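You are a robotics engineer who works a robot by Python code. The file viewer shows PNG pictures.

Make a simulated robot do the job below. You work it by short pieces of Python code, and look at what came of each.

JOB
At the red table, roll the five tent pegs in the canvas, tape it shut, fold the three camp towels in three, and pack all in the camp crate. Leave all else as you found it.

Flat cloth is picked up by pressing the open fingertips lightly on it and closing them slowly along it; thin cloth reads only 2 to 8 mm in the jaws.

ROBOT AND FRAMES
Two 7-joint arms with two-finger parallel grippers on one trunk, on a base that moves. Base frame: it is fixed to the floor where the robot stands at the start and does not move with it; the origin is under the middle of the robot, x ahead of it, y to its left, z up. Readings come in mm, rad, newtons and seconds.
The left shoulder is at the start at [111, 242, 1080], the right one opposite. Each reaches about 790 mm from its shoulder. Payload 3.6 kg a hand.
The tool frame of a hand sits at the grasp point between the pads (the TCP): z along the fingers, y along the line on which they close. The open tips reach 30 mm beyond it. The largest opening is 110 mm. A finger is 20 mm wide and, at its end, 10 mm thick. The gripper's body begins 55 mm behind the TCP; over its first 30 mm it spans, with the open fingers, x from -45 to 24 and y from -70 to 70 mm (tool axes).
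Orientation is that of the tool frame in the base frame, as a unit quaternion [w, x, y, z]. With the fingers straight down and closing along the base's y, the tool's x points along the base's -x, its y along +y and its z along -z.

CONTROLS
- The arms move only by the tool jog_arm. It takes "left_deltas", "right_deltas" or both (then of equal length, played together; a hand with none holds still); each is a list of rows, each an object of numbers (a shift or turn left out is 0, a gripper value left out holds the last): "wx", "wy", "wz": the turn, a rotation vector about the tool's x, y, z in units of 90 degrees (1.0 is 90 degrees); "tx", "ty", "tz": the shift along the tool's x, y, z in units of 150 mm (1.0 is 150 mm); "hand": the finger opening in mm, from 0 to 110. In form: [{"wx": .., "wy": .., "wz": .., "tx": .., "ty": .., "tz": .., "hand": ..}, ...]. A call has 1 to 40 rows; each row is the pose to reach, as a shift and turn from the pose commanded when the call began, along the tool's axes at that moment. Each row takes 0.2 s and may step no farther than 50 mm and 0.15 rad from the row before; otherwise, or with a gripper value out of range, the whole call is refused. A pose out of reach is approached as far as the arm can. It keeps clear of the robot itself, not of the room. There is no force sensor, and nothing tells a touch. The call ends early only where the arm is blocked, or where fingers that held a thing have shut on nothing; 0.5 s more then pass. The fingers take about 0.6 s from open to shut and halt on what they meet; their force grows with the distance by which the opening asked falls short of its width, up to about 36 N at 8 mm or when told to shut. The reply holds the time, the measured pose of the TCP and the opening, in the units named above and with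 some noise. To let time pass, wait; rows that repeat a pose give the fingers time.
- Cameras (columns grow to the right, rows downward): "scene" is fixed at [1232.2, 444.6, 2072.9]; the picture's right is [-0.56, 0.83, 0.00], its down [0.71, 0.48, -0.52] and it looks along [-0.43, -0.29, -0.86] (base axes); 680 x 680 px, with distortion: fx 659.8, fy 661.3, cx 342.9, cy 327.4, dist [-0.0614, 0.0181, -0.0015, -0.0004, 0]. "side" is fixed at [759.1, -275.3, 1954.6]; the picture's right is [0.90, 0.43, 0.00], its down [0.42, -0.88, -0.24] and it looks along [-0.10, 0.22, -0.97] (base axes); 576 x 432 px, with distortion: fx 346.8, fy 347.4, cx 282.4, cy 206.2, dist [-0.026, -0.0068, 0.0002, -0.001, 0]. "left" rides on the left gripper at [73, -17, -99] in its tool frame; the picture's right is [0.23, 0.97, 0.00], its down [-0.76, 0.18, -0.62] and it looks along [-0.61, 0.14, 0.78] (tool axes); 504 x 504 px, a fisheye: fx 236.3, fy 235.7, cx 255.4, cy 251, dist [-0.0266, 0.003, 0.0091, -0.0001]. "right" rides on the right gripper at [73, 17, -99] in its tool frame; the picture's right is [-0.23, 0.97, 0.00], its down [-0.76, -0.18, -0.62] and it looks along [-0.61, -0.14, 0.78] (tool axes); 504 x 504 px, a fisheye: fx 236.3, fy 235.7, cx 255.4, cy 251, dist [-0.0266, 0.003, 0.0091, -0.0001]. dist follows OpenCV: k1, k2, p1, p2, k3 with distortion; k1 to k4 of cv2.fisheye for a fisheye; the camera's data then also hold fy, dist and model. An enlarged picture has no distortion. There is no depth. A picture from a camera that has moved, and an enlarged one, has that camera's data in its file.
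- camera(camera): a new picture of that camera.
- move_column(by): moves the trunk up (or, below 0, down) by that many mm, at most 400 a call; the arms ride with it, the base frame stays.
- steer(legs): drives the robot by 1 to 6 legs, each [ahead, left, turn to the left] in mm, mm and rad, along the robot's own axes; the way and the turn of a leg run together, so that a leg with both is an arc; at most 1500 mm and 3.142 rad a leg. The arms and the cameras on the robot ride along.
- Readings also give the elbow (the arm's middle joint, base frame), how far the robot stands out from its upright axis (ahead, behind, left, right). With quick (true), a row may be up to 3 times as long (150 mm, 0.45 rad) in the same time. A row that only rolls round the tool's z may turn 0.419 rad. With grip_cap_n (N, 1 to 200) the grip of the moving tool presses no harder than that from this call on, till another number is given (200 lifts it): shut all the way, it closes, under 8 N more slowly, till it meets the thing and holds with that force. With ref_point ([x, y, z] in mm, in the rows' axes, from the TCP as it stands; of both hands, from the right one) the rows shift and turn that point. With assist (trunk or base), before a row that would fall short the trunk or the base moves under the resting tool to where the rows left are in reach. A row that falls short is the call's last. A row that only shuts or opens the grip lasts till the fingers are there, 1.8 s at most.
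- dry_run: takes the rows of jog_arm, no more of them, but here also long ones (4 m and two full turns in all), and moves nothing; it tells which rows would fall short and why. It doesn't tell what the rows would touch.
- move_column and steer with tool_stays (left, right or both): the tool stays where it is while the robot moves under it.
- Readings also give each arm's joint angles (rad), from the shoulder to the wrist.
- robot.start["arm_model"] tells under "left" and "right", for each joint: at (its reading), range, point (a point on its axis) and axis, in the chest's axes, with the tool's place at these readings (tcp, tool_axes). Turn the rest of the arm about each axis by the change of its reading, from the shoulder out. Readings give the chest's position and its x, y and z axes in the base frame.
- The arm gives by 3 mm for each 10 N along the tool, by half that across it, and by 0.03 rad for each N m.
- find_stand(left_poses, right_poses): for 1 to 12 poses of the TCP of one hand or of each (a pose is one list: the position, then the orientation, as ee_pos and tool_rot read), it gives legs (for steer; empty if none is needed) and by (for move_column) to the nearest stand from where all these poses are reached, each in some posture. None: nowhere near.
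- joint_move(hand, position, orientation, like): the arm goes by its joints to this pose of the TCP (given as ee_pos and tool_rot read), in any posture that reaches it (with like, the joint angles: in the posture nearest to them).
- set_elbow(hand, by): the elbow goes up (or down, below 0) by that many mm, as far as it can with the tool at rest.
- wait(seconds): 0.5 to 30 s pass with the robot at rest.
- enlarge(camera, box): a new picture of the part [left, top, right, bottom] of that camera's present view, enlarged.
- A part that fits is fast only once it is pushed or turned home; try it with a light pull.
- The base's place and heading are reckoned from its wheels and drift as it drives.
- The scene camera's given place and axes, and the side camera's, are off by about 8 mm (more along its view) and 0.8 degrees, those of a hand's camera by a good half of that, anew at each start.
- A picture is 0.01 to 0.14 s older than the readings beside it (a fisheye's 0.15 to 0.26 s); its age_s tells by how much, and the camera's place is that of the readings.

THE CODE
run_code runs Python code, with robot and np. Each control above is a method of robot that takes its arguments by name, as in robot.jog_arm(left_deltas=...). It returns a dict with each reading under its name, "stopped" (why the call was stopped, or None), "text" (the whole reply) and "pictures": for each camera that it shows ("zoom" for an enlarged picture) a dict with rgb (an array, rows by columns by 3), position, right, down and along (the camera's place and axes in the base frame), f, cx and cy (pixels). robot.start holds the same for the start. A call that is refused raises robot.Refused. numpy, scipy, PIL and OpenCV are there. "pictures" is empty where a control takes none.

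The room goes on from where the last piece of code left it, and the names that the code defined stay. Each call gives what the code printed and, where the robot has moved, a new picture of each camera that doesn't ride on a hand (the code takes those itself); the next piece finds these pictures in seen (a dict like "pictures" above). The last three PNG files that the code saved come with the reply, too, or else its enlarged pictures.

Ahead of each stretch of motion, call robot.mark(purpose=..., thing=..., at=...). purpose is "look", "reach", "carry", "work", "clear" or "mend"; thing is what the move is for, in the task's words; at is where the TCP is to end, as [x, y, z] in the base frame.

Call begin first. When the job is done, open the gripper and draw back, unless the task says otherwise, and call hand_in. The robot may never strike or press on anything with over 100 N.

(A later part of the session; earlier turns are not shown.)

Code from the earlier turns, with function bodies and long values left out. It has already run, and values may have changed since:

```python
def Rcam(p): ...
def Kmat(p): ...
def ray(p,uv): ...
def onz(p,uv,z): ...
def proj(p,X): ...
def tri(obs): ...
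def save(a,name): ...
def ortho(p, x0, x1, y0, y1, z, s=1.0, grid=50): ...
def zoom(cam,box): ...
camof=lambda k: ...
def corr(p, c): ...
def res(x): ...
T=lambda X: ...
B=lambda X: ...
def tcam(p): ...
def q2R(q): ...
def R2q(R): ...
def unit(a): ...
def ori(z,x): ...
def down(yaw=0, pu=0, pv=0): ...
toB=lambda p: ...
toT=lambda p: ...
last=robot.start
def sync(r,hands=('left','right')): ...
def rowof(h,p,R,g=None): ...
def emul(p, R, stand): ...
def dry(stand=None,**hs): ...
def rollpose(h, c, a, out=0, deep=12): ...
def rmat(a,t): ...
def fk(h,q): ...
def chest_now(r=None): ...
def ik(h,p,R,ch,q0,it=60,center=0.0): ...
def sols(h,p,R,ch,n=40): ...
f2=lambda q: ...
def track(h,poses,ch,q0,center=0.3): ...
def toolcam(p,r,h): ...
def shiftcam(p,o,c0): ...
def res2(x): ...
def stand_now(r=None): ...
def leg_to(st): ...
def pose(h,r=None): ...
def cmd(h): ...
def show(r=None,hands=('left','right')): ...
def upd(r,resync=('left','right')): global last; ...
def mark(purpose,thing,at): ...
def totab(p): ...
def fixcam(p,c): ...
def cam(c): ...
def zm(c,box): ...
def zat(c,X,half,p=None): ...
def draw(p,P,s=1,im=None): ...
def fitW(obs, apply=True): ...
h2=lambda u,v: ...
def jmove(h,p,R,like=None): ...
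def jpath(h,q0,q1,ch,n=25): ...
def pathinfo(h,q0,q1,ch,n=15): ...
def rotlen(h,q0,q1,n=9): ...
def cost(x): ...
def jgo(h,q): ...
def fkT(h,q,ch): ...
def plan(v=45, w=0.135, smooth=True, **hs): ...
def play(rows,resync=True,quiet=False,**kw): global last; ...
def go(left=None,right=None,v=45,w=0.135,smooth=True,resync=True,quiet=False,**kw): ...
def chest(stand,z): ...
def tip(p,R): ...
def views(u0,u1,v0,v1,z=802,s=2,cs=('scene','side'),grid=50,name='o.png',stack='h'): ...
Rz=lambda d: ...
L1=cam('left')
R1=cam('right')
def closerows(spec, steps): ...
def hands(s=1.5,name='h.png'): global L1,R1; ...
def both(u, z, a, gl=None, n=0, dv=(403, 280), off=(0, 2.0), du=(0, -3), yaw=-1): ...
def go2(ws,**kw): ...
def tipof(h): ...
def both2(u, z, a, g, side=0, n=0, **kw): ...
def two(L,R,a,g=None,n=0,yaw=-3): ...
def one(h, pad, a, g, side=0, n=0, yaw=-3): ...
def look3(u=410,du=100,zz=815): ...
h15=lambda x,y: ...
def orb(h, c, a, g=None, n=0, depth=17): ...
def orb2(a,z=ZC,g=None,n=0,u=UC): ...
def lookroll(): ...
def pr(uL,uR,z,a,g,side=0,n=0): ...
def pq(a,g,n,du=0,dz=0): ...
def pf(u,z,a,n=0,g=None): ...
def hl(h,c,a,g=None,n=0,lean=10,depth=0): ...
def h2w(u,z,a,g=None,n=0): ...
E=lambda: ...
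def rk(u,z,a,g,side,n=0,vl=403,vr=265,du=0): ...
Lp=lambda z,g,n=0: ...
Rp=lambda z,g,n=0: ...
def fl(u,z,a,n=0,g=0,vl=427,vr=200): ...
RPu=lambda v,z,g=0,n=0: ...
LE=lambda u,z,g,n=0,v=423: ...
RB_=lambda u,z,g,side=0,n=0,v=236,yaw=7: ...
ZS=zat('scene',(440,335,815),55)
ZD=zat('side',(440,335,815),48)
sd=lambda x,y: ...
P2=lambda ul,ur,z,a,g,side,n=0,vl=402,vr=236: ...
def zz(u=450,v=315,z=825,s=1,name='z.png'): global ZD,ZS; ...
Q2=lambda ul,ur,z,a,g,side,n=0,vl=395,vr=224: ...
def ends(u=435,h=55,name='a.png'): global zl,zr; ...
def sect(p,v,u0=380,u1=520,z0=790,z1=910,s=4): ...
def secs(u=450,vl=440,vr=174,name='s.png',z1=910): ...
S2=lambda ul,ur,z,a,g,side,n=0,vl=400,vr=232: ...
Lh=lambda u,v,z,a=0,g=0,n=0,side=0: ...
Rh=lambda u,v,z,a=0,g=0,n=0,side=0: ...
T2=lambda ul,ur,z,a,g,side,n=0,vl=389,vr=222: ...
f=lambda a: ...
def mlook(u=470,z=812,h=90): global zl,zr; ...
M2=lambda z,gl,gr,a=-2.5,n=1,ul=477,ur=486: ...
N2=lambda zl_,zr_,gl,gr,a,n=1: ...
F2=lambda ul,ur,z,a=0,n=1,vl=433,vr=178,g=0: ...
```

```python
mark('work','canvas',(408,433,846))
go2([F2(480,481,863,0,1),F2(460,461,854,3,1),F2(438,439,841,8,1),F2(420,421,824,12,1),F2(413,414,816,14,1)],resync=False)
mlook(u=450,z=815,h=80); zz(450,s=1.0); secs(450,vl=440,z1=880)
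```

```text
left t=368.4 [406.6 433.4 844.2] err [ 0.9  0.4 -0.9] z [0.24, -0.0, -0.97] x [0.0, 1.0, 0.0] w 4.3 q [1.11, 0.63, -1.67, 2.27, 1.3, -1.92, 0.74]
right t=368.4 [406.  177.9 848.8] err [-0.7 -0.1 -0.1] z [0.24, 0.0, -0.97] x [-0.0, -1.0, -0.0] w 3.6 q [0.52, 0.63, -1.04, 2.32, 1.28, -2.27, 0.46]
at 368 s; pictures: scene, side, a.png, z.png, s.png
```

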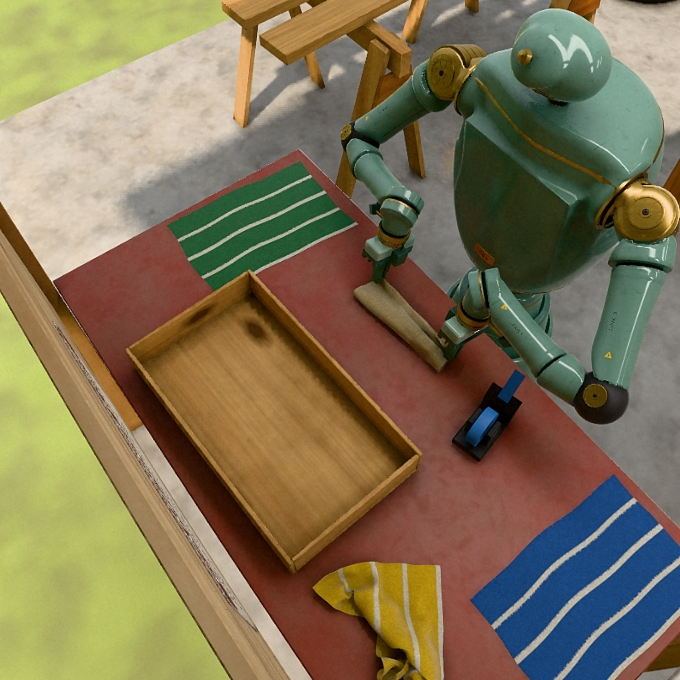

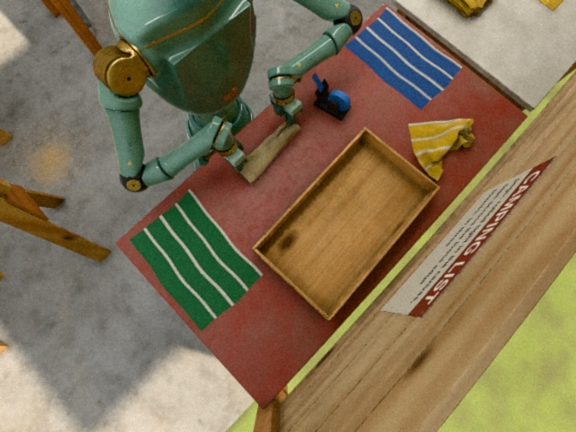

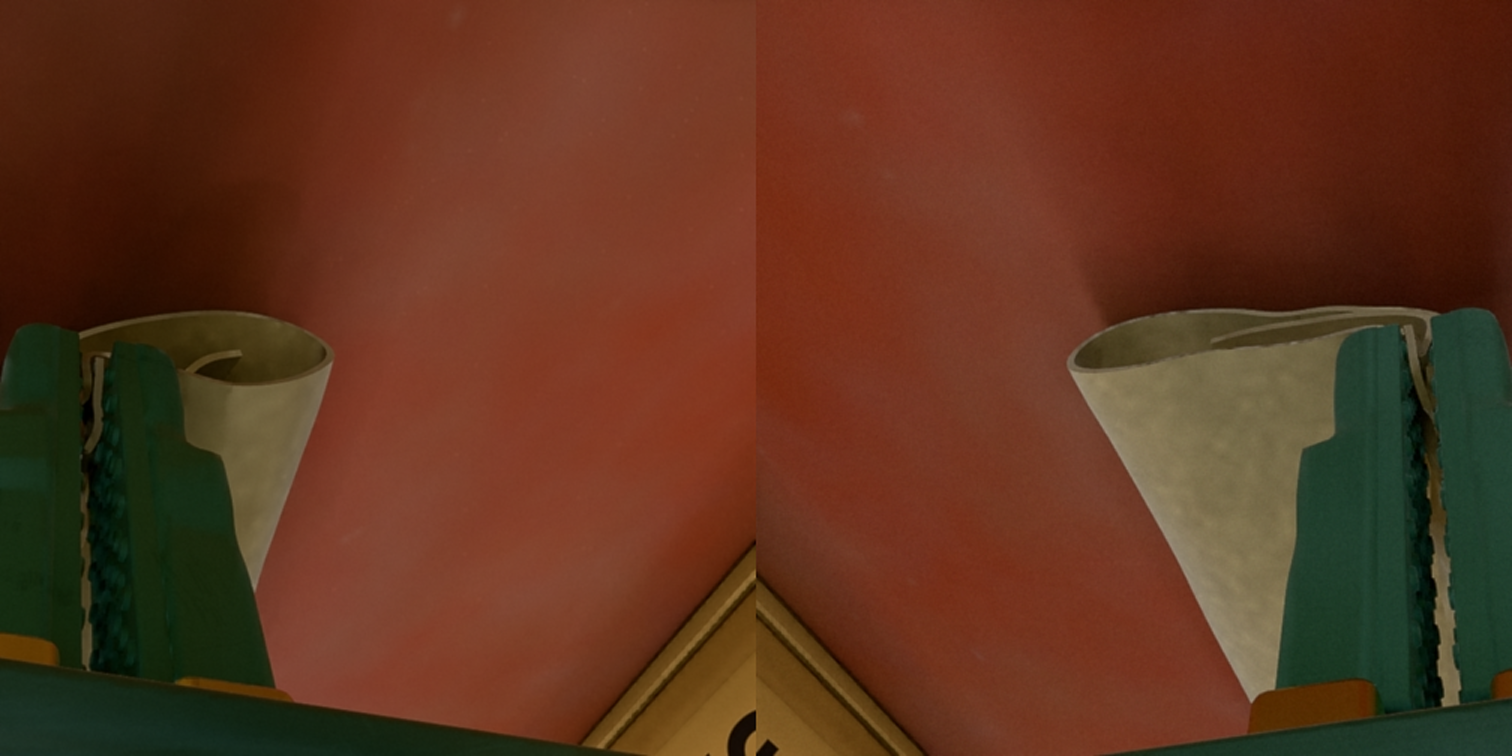

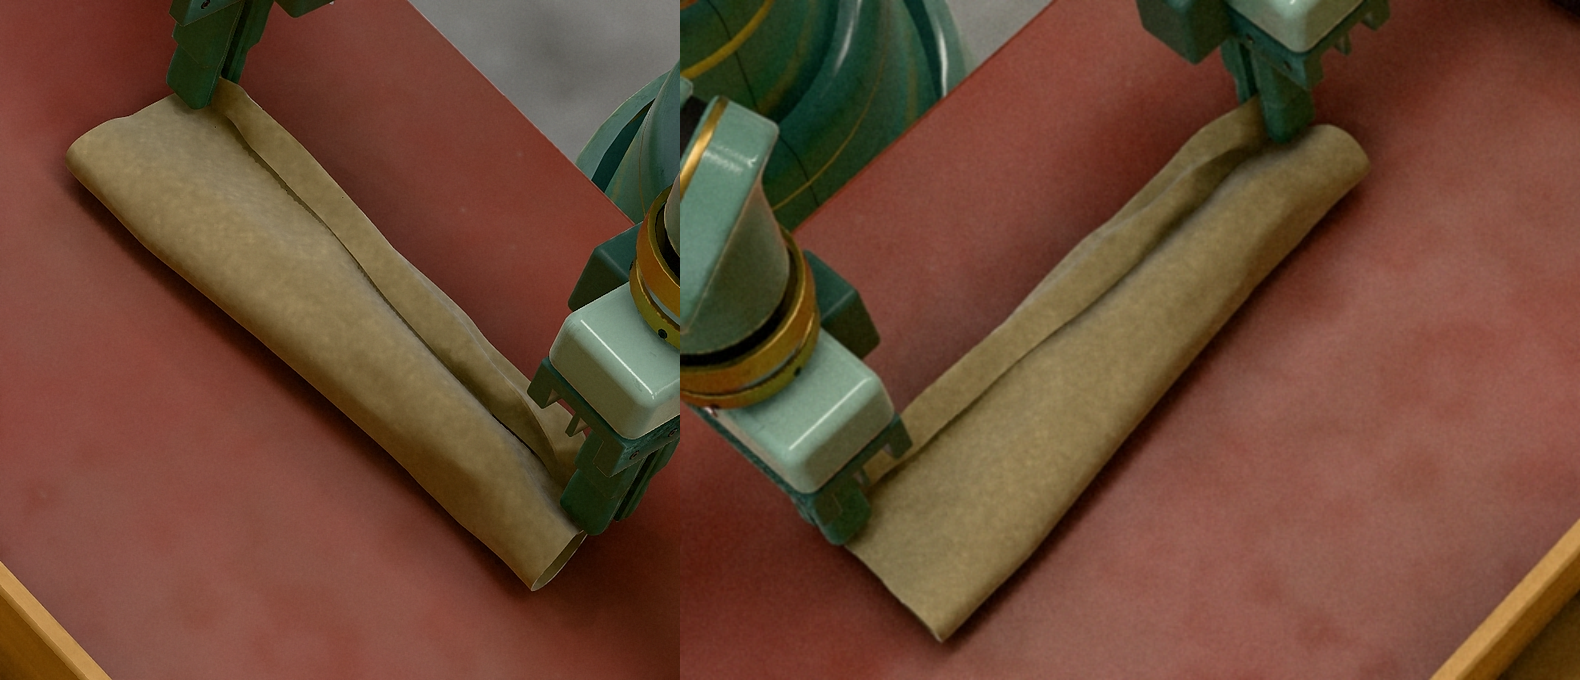

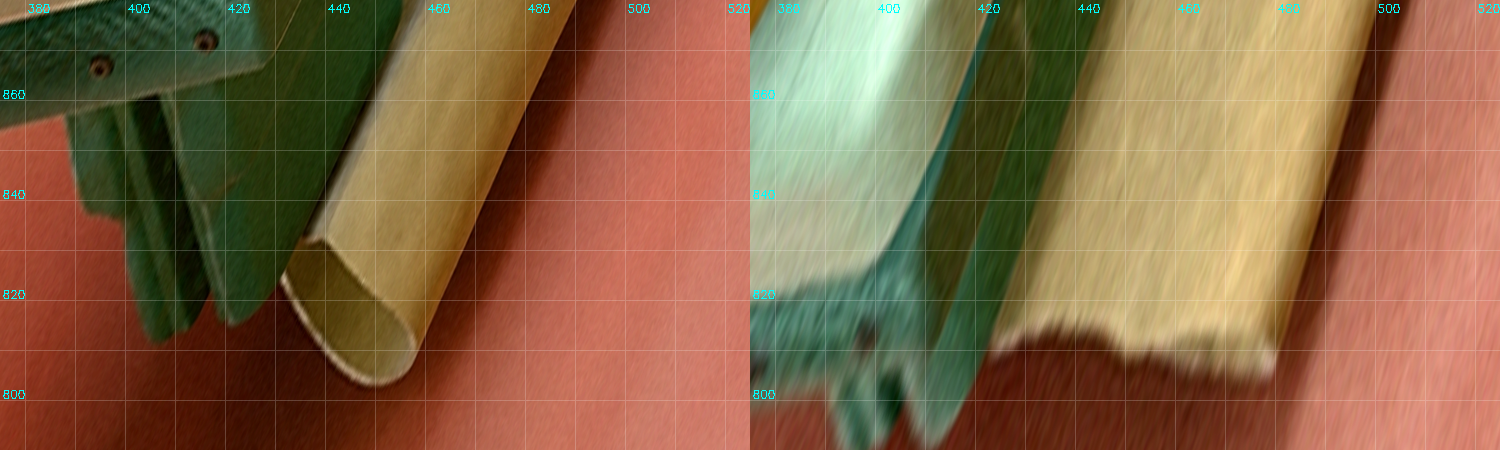

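```python
f=lambda a:np.clip((a.astype(float)-20)*1.5,0,255).astype(np.uint8)
save(f(np.vstack([ortho(ZS,380,500,150,460,818,4,10),ortho(ZD,380,500,150,460,818,4,10)])),'b.png')
save(f(np.hstack([ortho(L1,380,500,340,470,818,5,10),ortho(R1,380,500,140,270,821,5,10)])),'c.png')
```

```text
at 368 s; pictures: b.png, c.png
```

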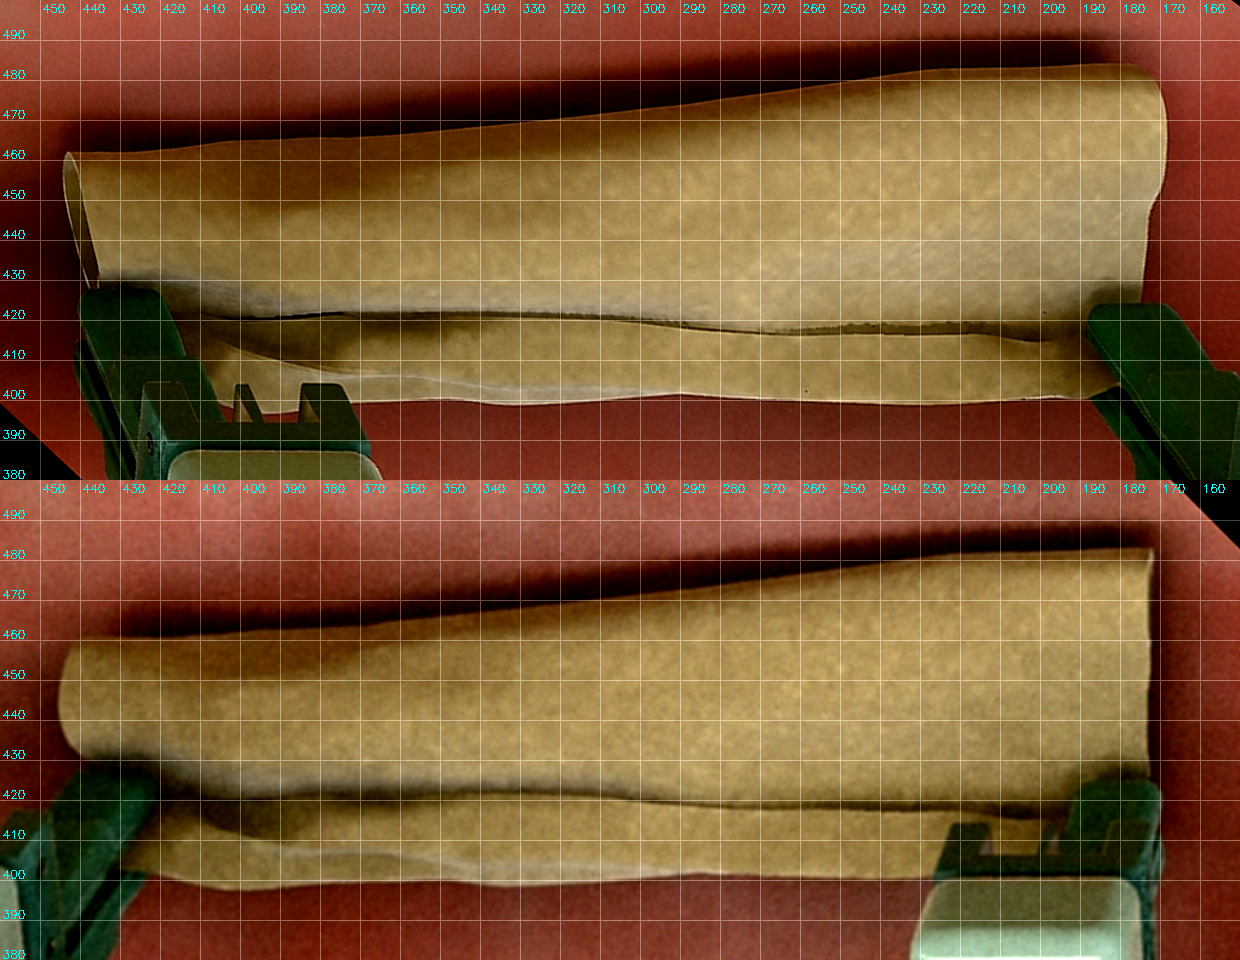

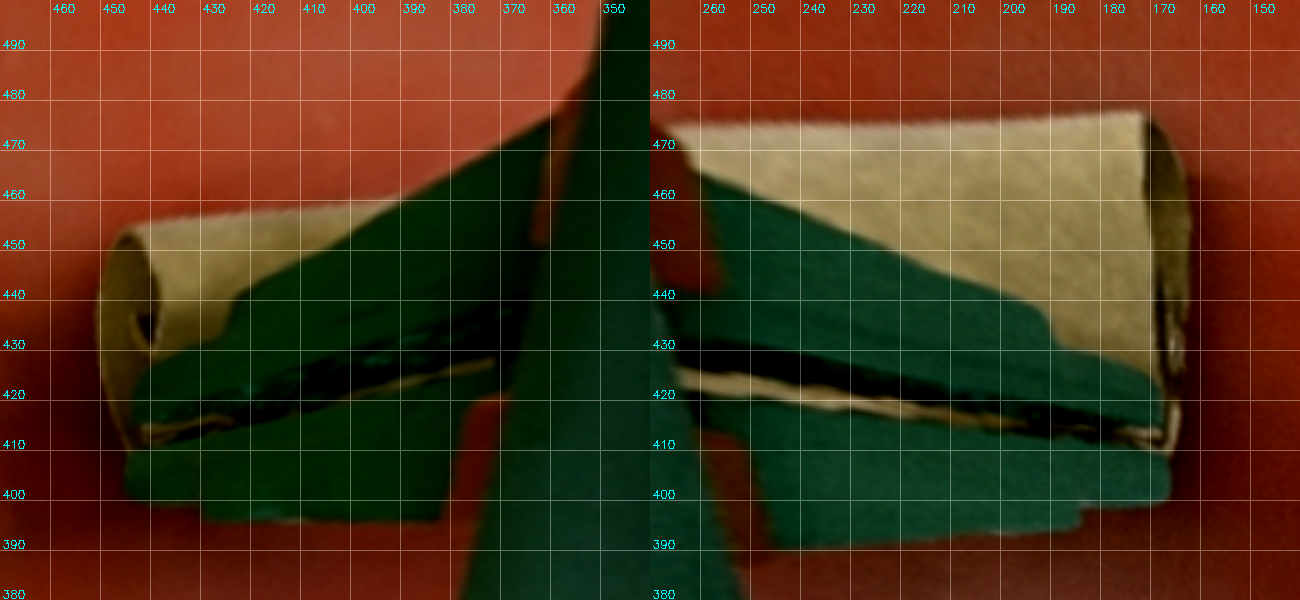

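```python
mark('clear','canvas',(410,433,880))
go2([F2(412,413,811,12,1),F2(412,413,811,12,3,g=22),F2(409,410,842,6,2,g=22),F2(415,415,856,0,1,420,195,g=30)],resync=False,smooth=False)
mlook(u=445,z=815,h=80); zz(450,s=1.0)
save(f(np.vstack([ortho(ZS,370,500,150,460,818,4,10),ortho(ZD,370,500,150,460,818,4,10)])),'b.png')
```

```text
left t=375.8 [416.2 420.2 884.6] err [ 1.2  0.2 -1.4] z [0.0, 0.0, -1.0] x [-0.0, 1.0, 0.0] w 30.0 q [1.26, 0.58, -1.59, 2.18, 1.74, -1.91, 0.66]
right t=375.8 [414.8 195.5 889.4] err [-0.2  0.5 -0.4] z [-0.0, 0.0, -1.0] x [0.0, -1.0, -0.0] w 30.4 q [0.82, 0.58, -1.09, 2.22, 1.88, -2.45, 0.72]
at 376 s; pictures: scene, side, a.png, z.png, b.png
```

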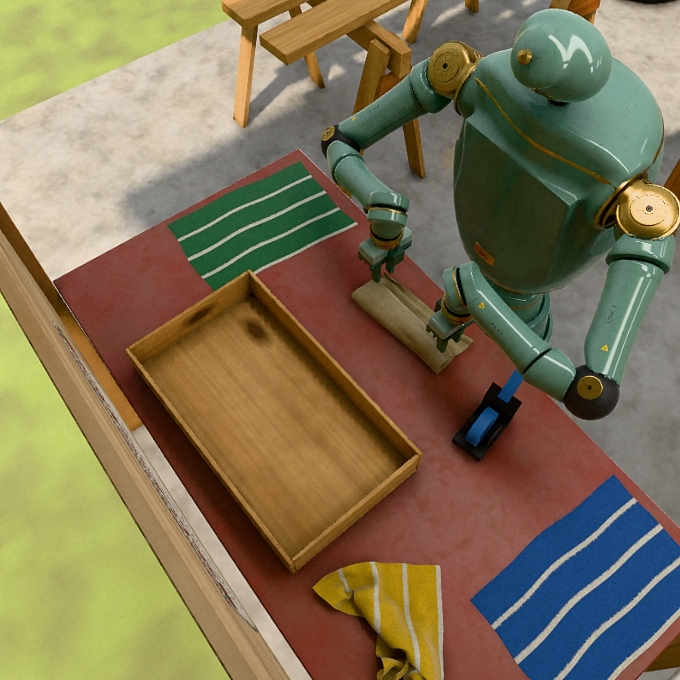

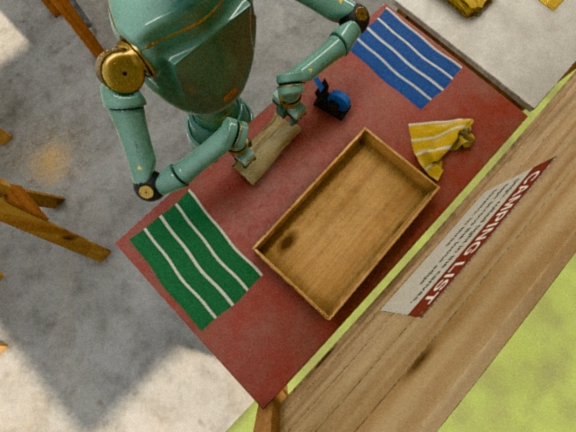

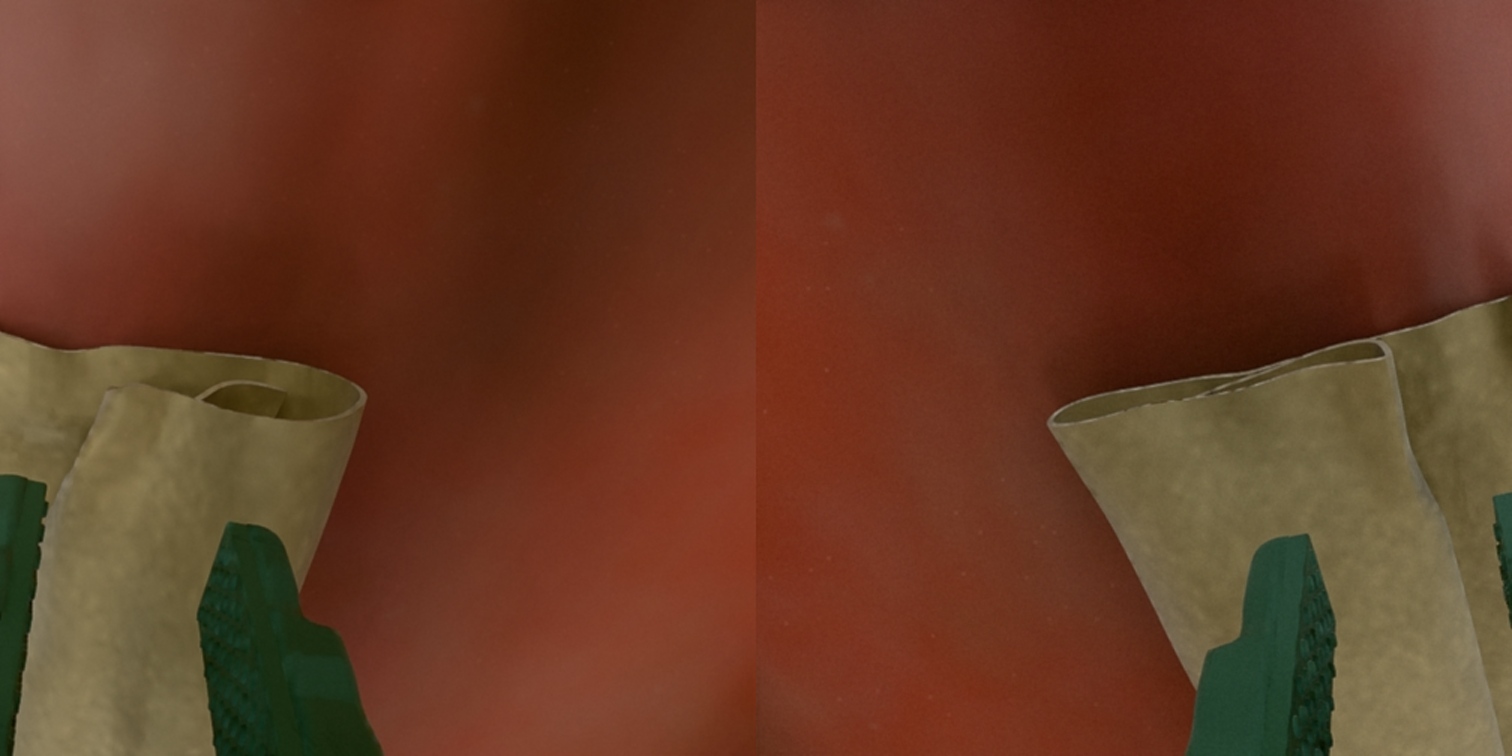

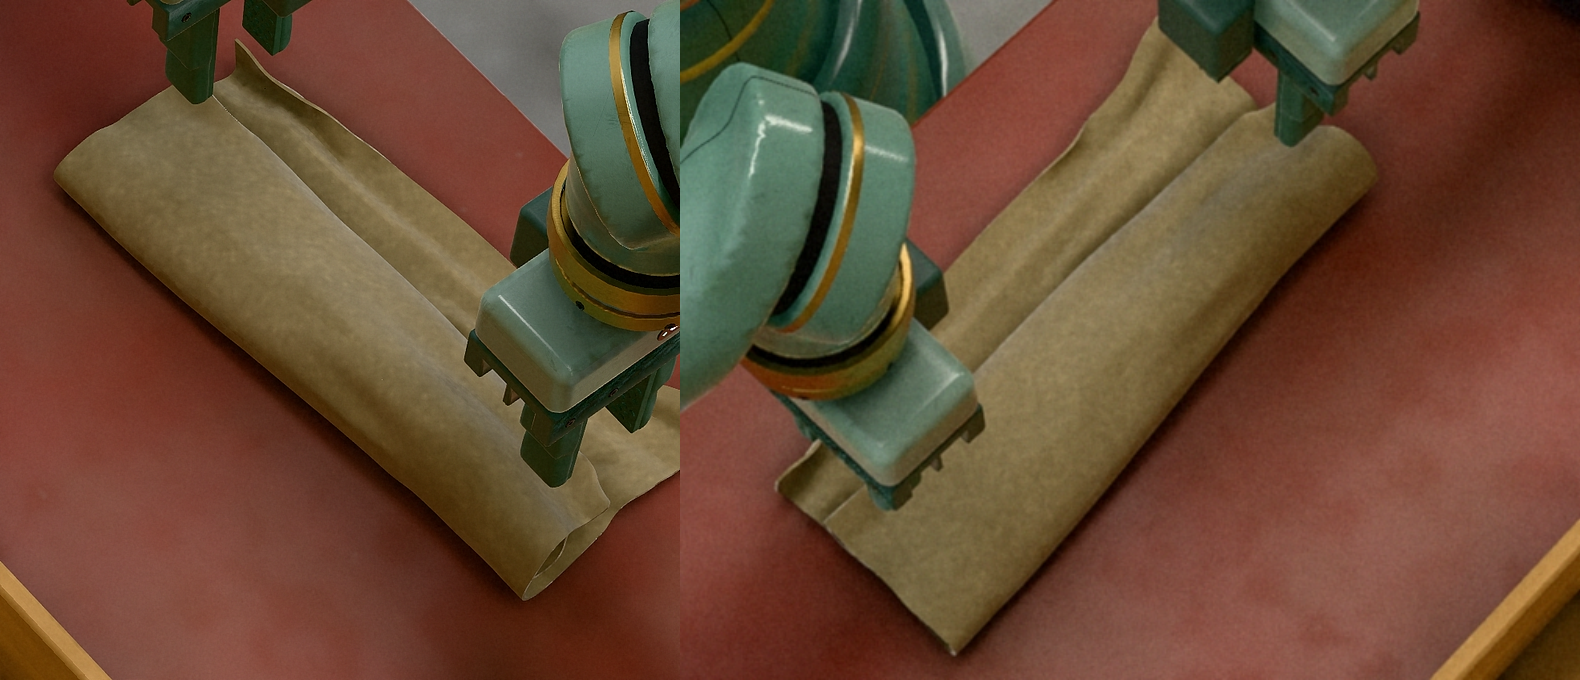

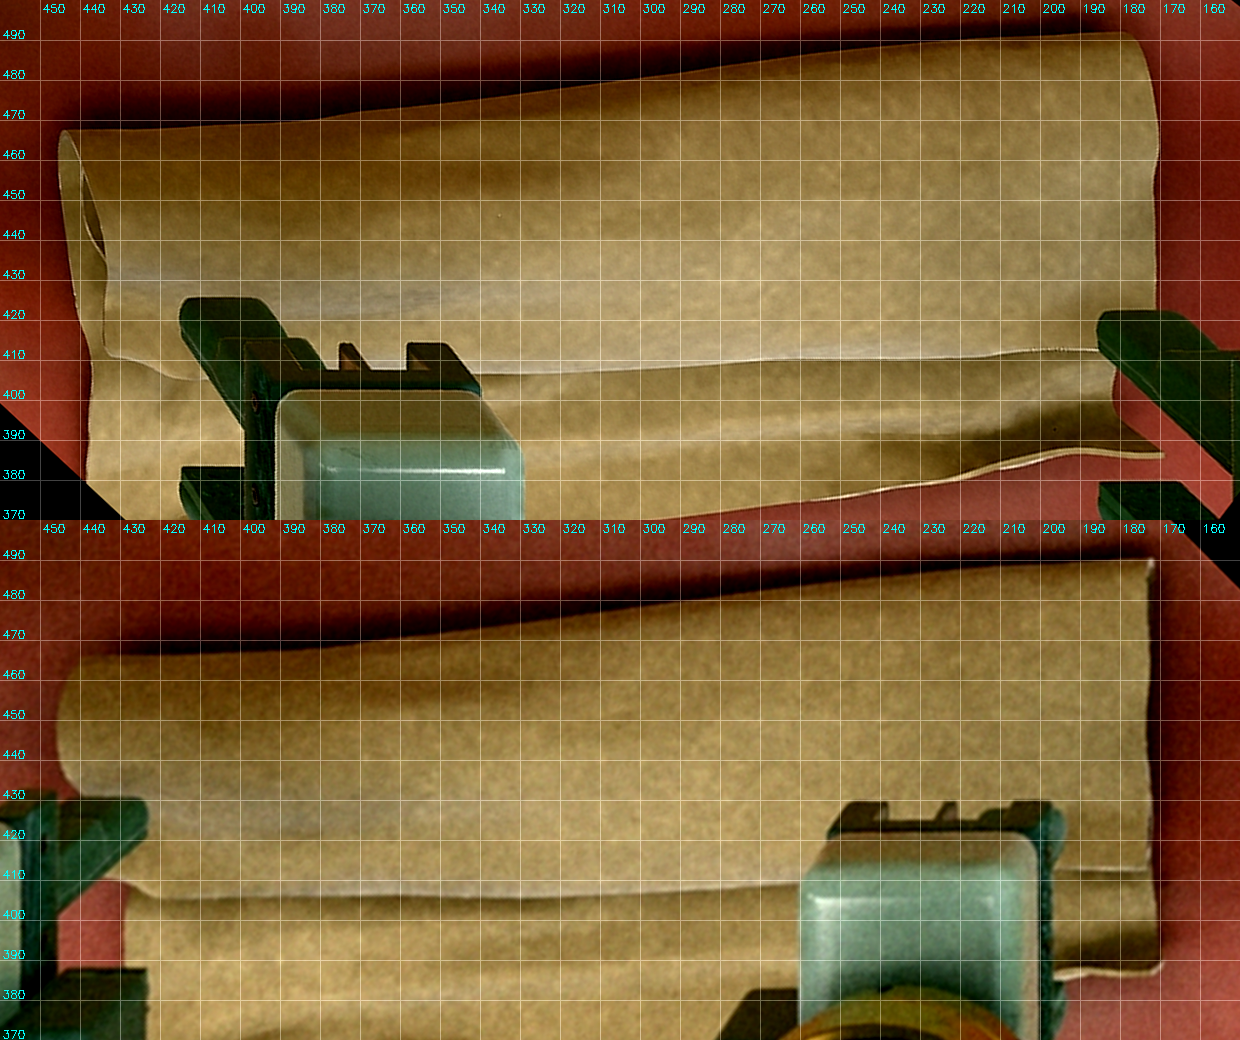

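```python
def ol(h,pad,a,g,lean=0,side=0,n=0,yaw=0):
    # like one(), with the hand's body leaned outward by `lean` degrees
    R=Rz(yaw)*down(-90 if h=='left' else 90,a,-lean if h=='left' else lean)
    d=R.apply([0,1,0]); d=d*np.sign(d[0])
    return (tip(np.array(pad,float)-side*g/2*d,R),R,g,n)
wl=[ol('left',(445,370,866),-6,0,10),ol('left',(463,314,852),-12,0,18,n=2)]
wr=[ol('right',(400,215,856),0,24,0,1),ol('right',(393,236,832),0,24,0,1,n=2)]
print(dry(left=wl,right=wr)['text'][:300])
mark('reach','canvas',(381,236,862))
go(left=wl,right=wr,resync=False)
hands(); zz(440,s=1.0)
save(f(np.hstack([ortho(L1,340,500,270,460,820,4,10),ortho(R1,340,500,150,320,810,4,10)])),'c.png')
```

```text
every row is in reach
left t=377.4 [469.6 323.1 879. ] err [ 0.7 -0.2 -0.9] z [-0.2, -0.31, -0.93] x [-0.06, 0.95, -0.3] w 0.0 q [1.15, 0.39, -1.37, 1.75, 1.85, -1.66, 0.24]
right t=377.4 [380.1 235.9 862. ] err [-0.9 -0.1 -0. ] z [-0.0, 0.0, -1.0] x [0.0, -1.0, -0.0] w 24.4 q [0.79, 0.48, -1.24, 2.21, 1.74, -2.41, 0.81]
at 377 s; pictures: scene, side, h.png, z.png, c.png
```

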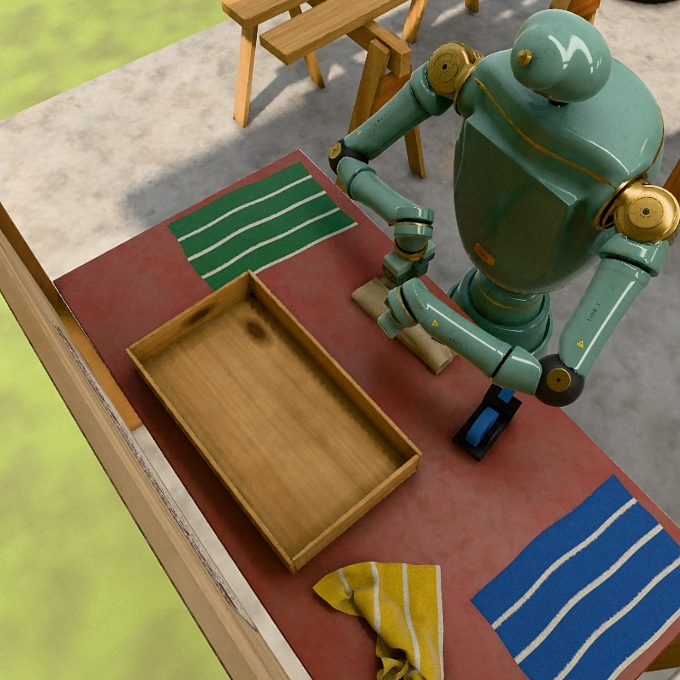

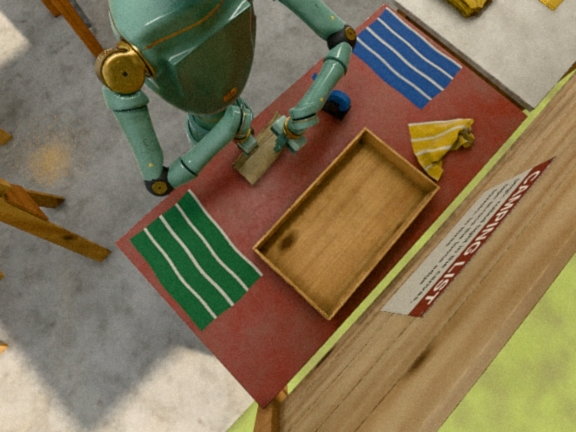

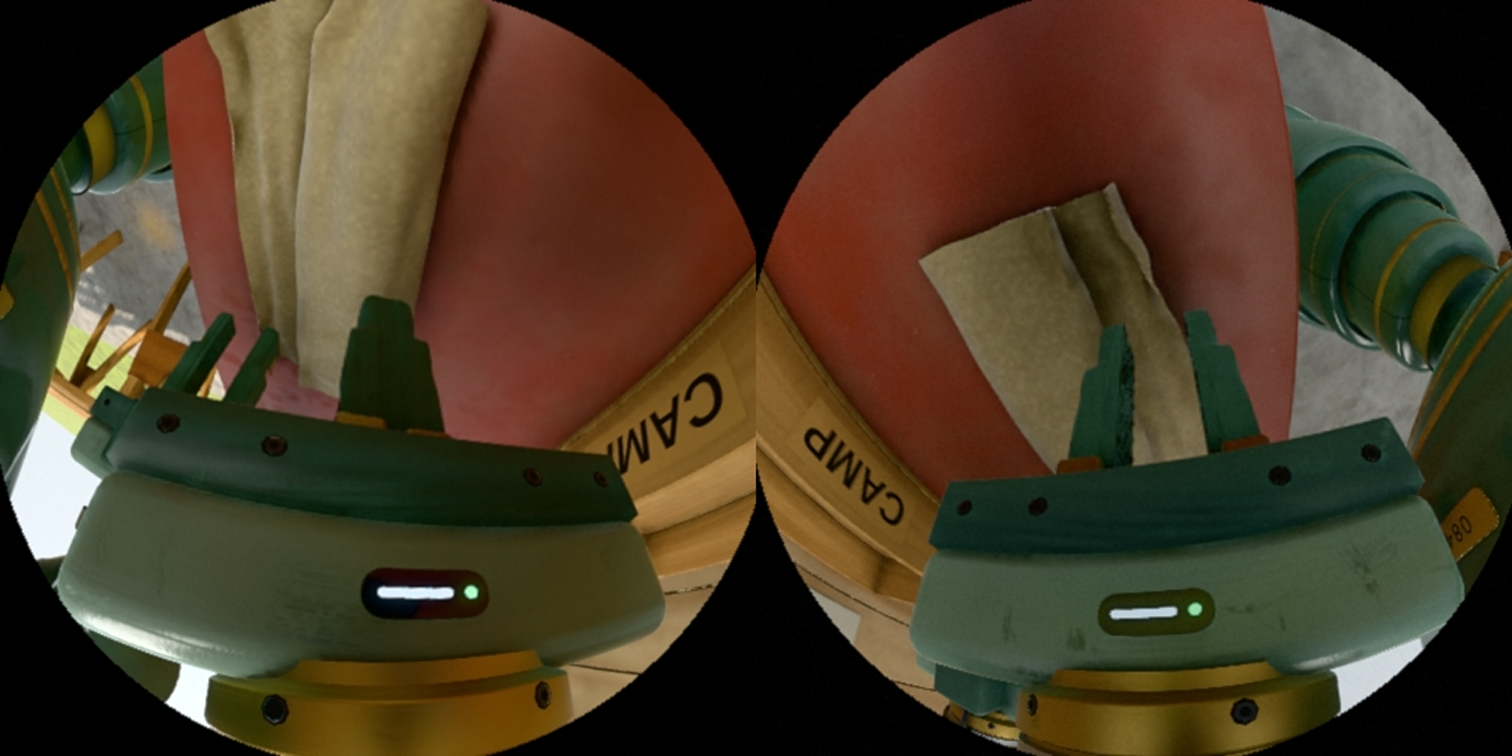

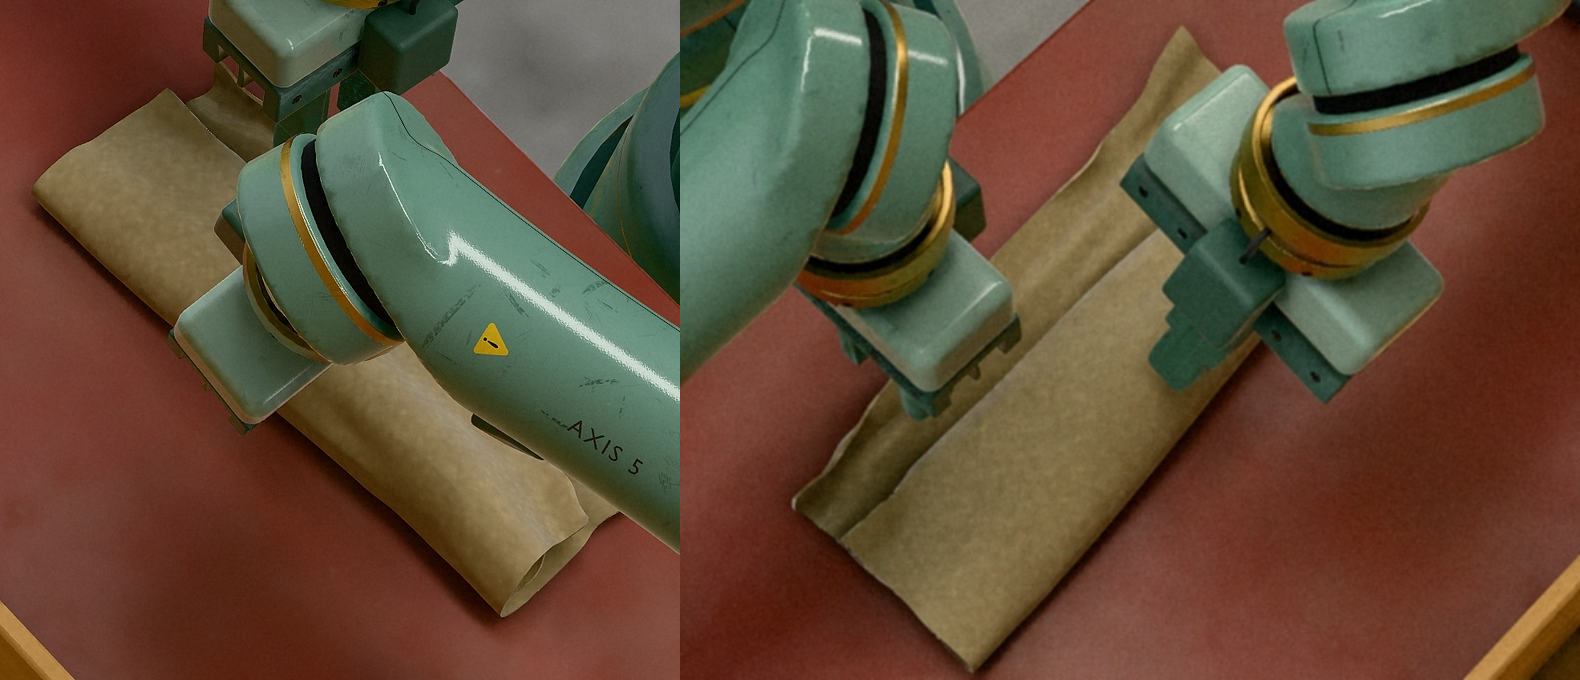

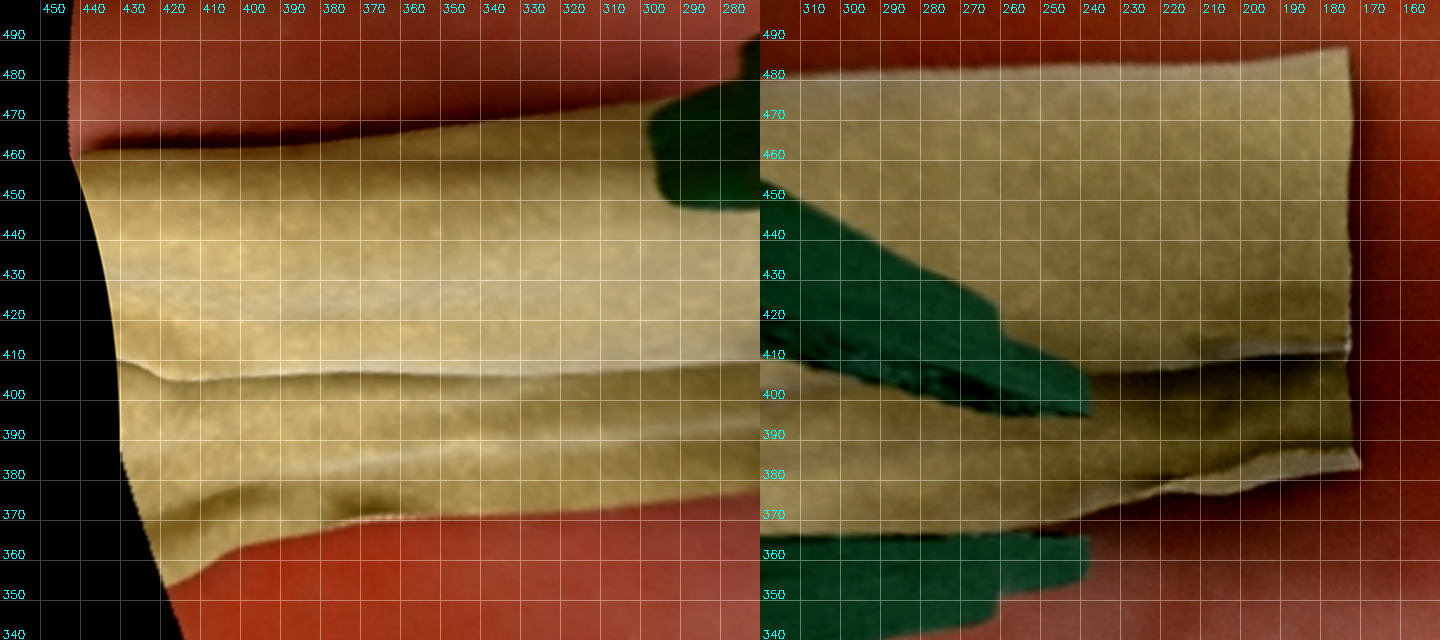

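```python
mark('reach','canvas',(386,236,834))
go(left=[ol('left',(464,314,838),-12,0,18,n=2),ol('left',(464,314,833),-12,0,18,n=2)],right=[ol('right',(387,236,815),0,22,0,1,n=2),ol('right',(387,236,804.2),0,22,0,1,n=2)],resync=False,smooth=False,quiet=True); print(E())
e=E(); zl_=833
rw=[[ol('right',(387,236,804.2),0,15,0,1,n=1),ol('right',(387,236,804.2),0,8,0,1,n=1)],[ol('right',(386.5,236,804.4),0,0,0,1,n=1),ol('right',(386.5,236,804.4),0,0,0,1,n=2)]]
for k in range(5):
    lw=None
    if e[0]<0.2:
        zl_-=3.5; lw=[ol('left',(464,314,zl_),-12,0,18,n=2)]
    r_=rw[k] if k<2 else None
    if lw is None and r_ is None: break
    go(left=lw,right=r_,resync=False,smooth=False,quiet=True); e=E(); print(zl_,e,last['right_width'])
show(); hands(); zz(440,s=1.0)
```

```text
[-0.5, -0.6]
829.5 [-1.3, -0.0] 8.2
826.0 [-1.1, -0.4] 2.0
822.5 [1.0, -0.4] 2.0
left t=381.2 [470.4 323.7 851.4] err [0.5 0.4 1. ] z [-0.2, -0.31, -0.93] x [-0.06, 0.95, -0.3] w 0.0 q [1.09, 0.38, -1.38, 1.7, 1.78, -1.61, 0.18]
right t=381.2 [385.3 236.7 834. ] err [-1.2  0.7 -0.4] z [0.0, -0.0, -1.0] x [0.0, -1.0, 0.0] w 2.0 q [0.71, 0.46, -1.22, 2.14, 1.6, -2.34, 0.68]
at 381 s; pictures: scene, side, h.png, z.png
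```

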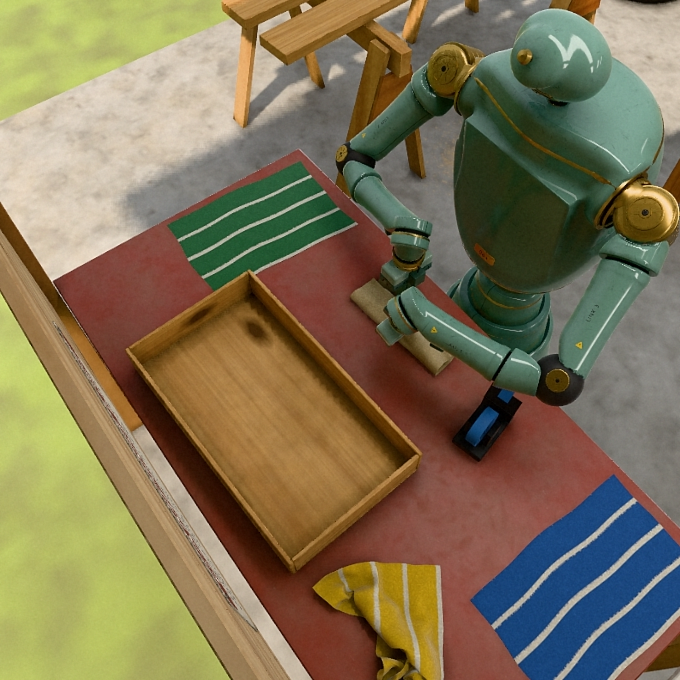

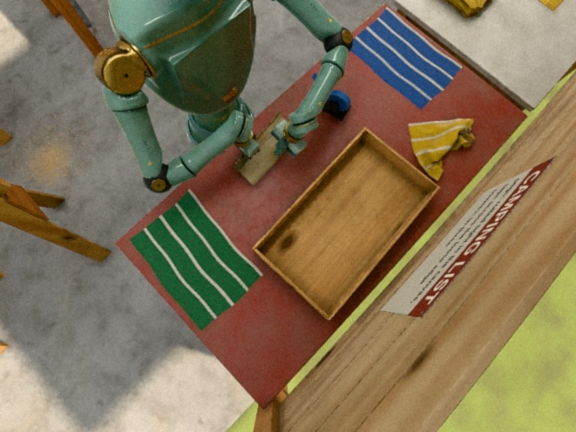

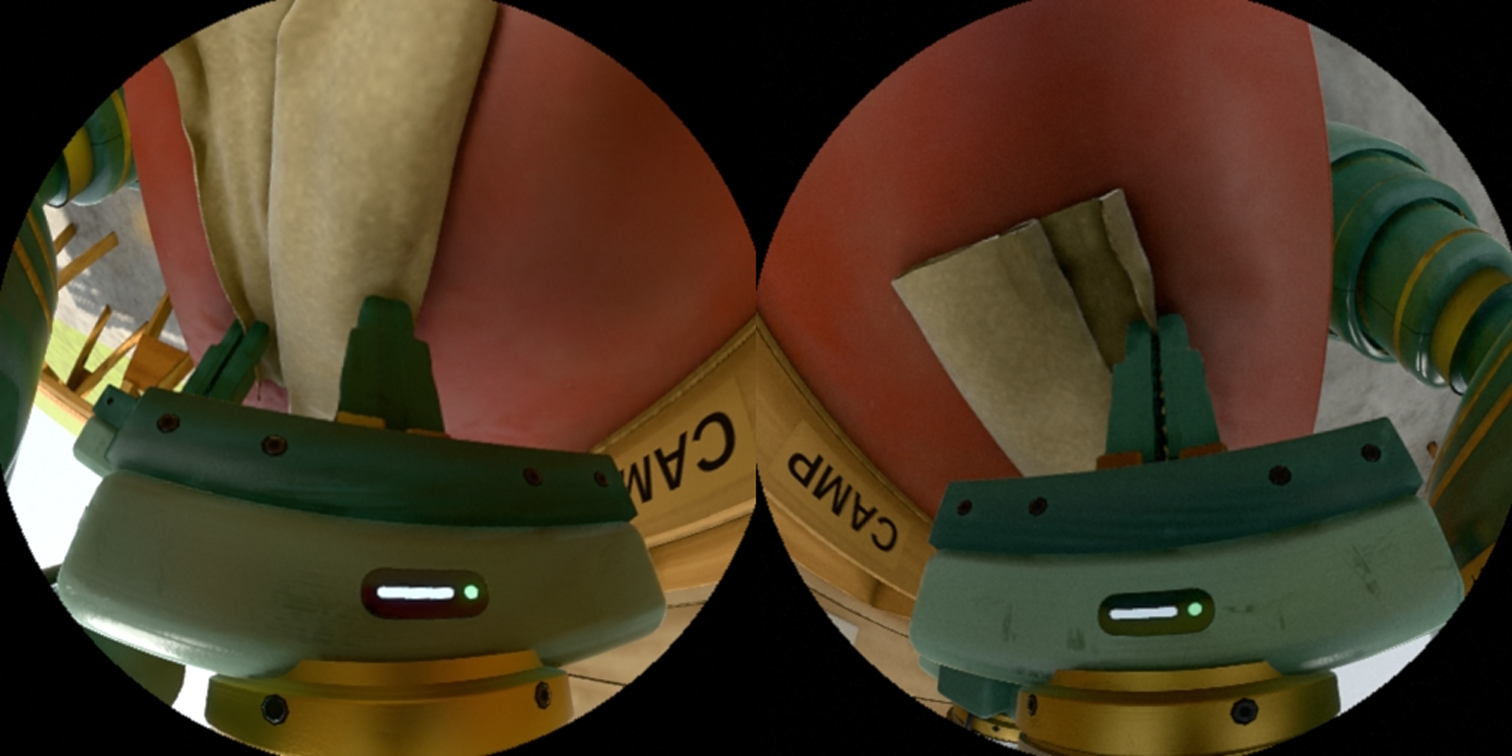

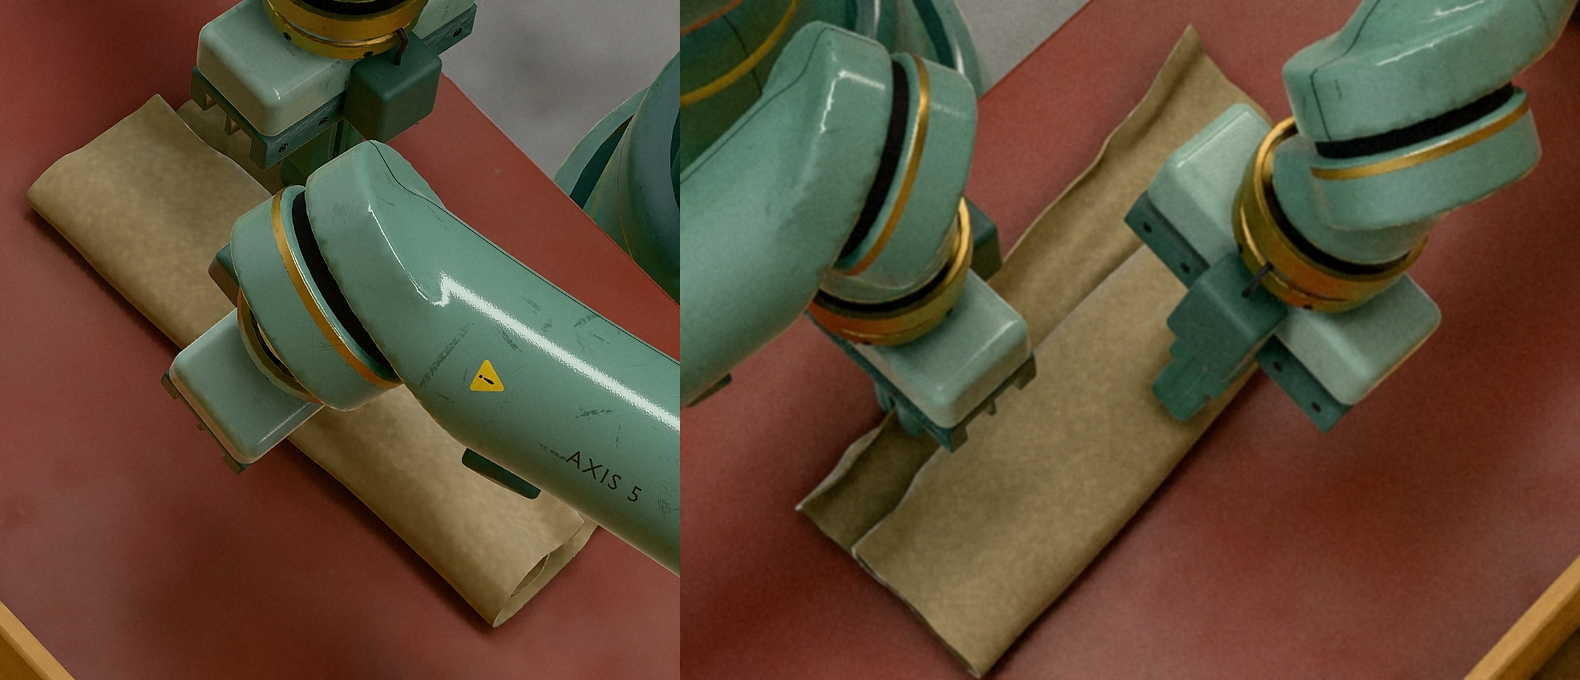

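```python
RR=lambda u,z,a,n=1,v=236,lean=6,g=0,side=0:ol('right',(u,v,z),a,g,lean,side,n)
mark('work','canvas',(432,234,876))
go(right=[RR(391,826,0,1,lean=2),RR(407,843,-5,2,lean=5),RR(426,847,-12,2)],resync=False)
print(E(),(pose('right')[0]-cmd('right')[0]).round(1))
hands(); zz(440,s=1.0)
save(f(np.hstack([ortho(L1,360,510,270,460,822,4,10),ortho(R1,360,510,150,320,822,4,10)])),'c.png')
```

```text
right t=382.9 [431.5 233.7 875.7] err [-0.7  0.9 -0.5] z [-0.21, 0.1, -0.97] x [-0.02, -0.99, -0.1] w 2.0 q [0.86, 0.47, -1.08, 1.97, 1.97, -2.29, 0.54]
[0.5, -0.5] [-0.7  0.9 -0.5]
at 383 s; pictures: scene, side, h.png, z.png, c.png
```

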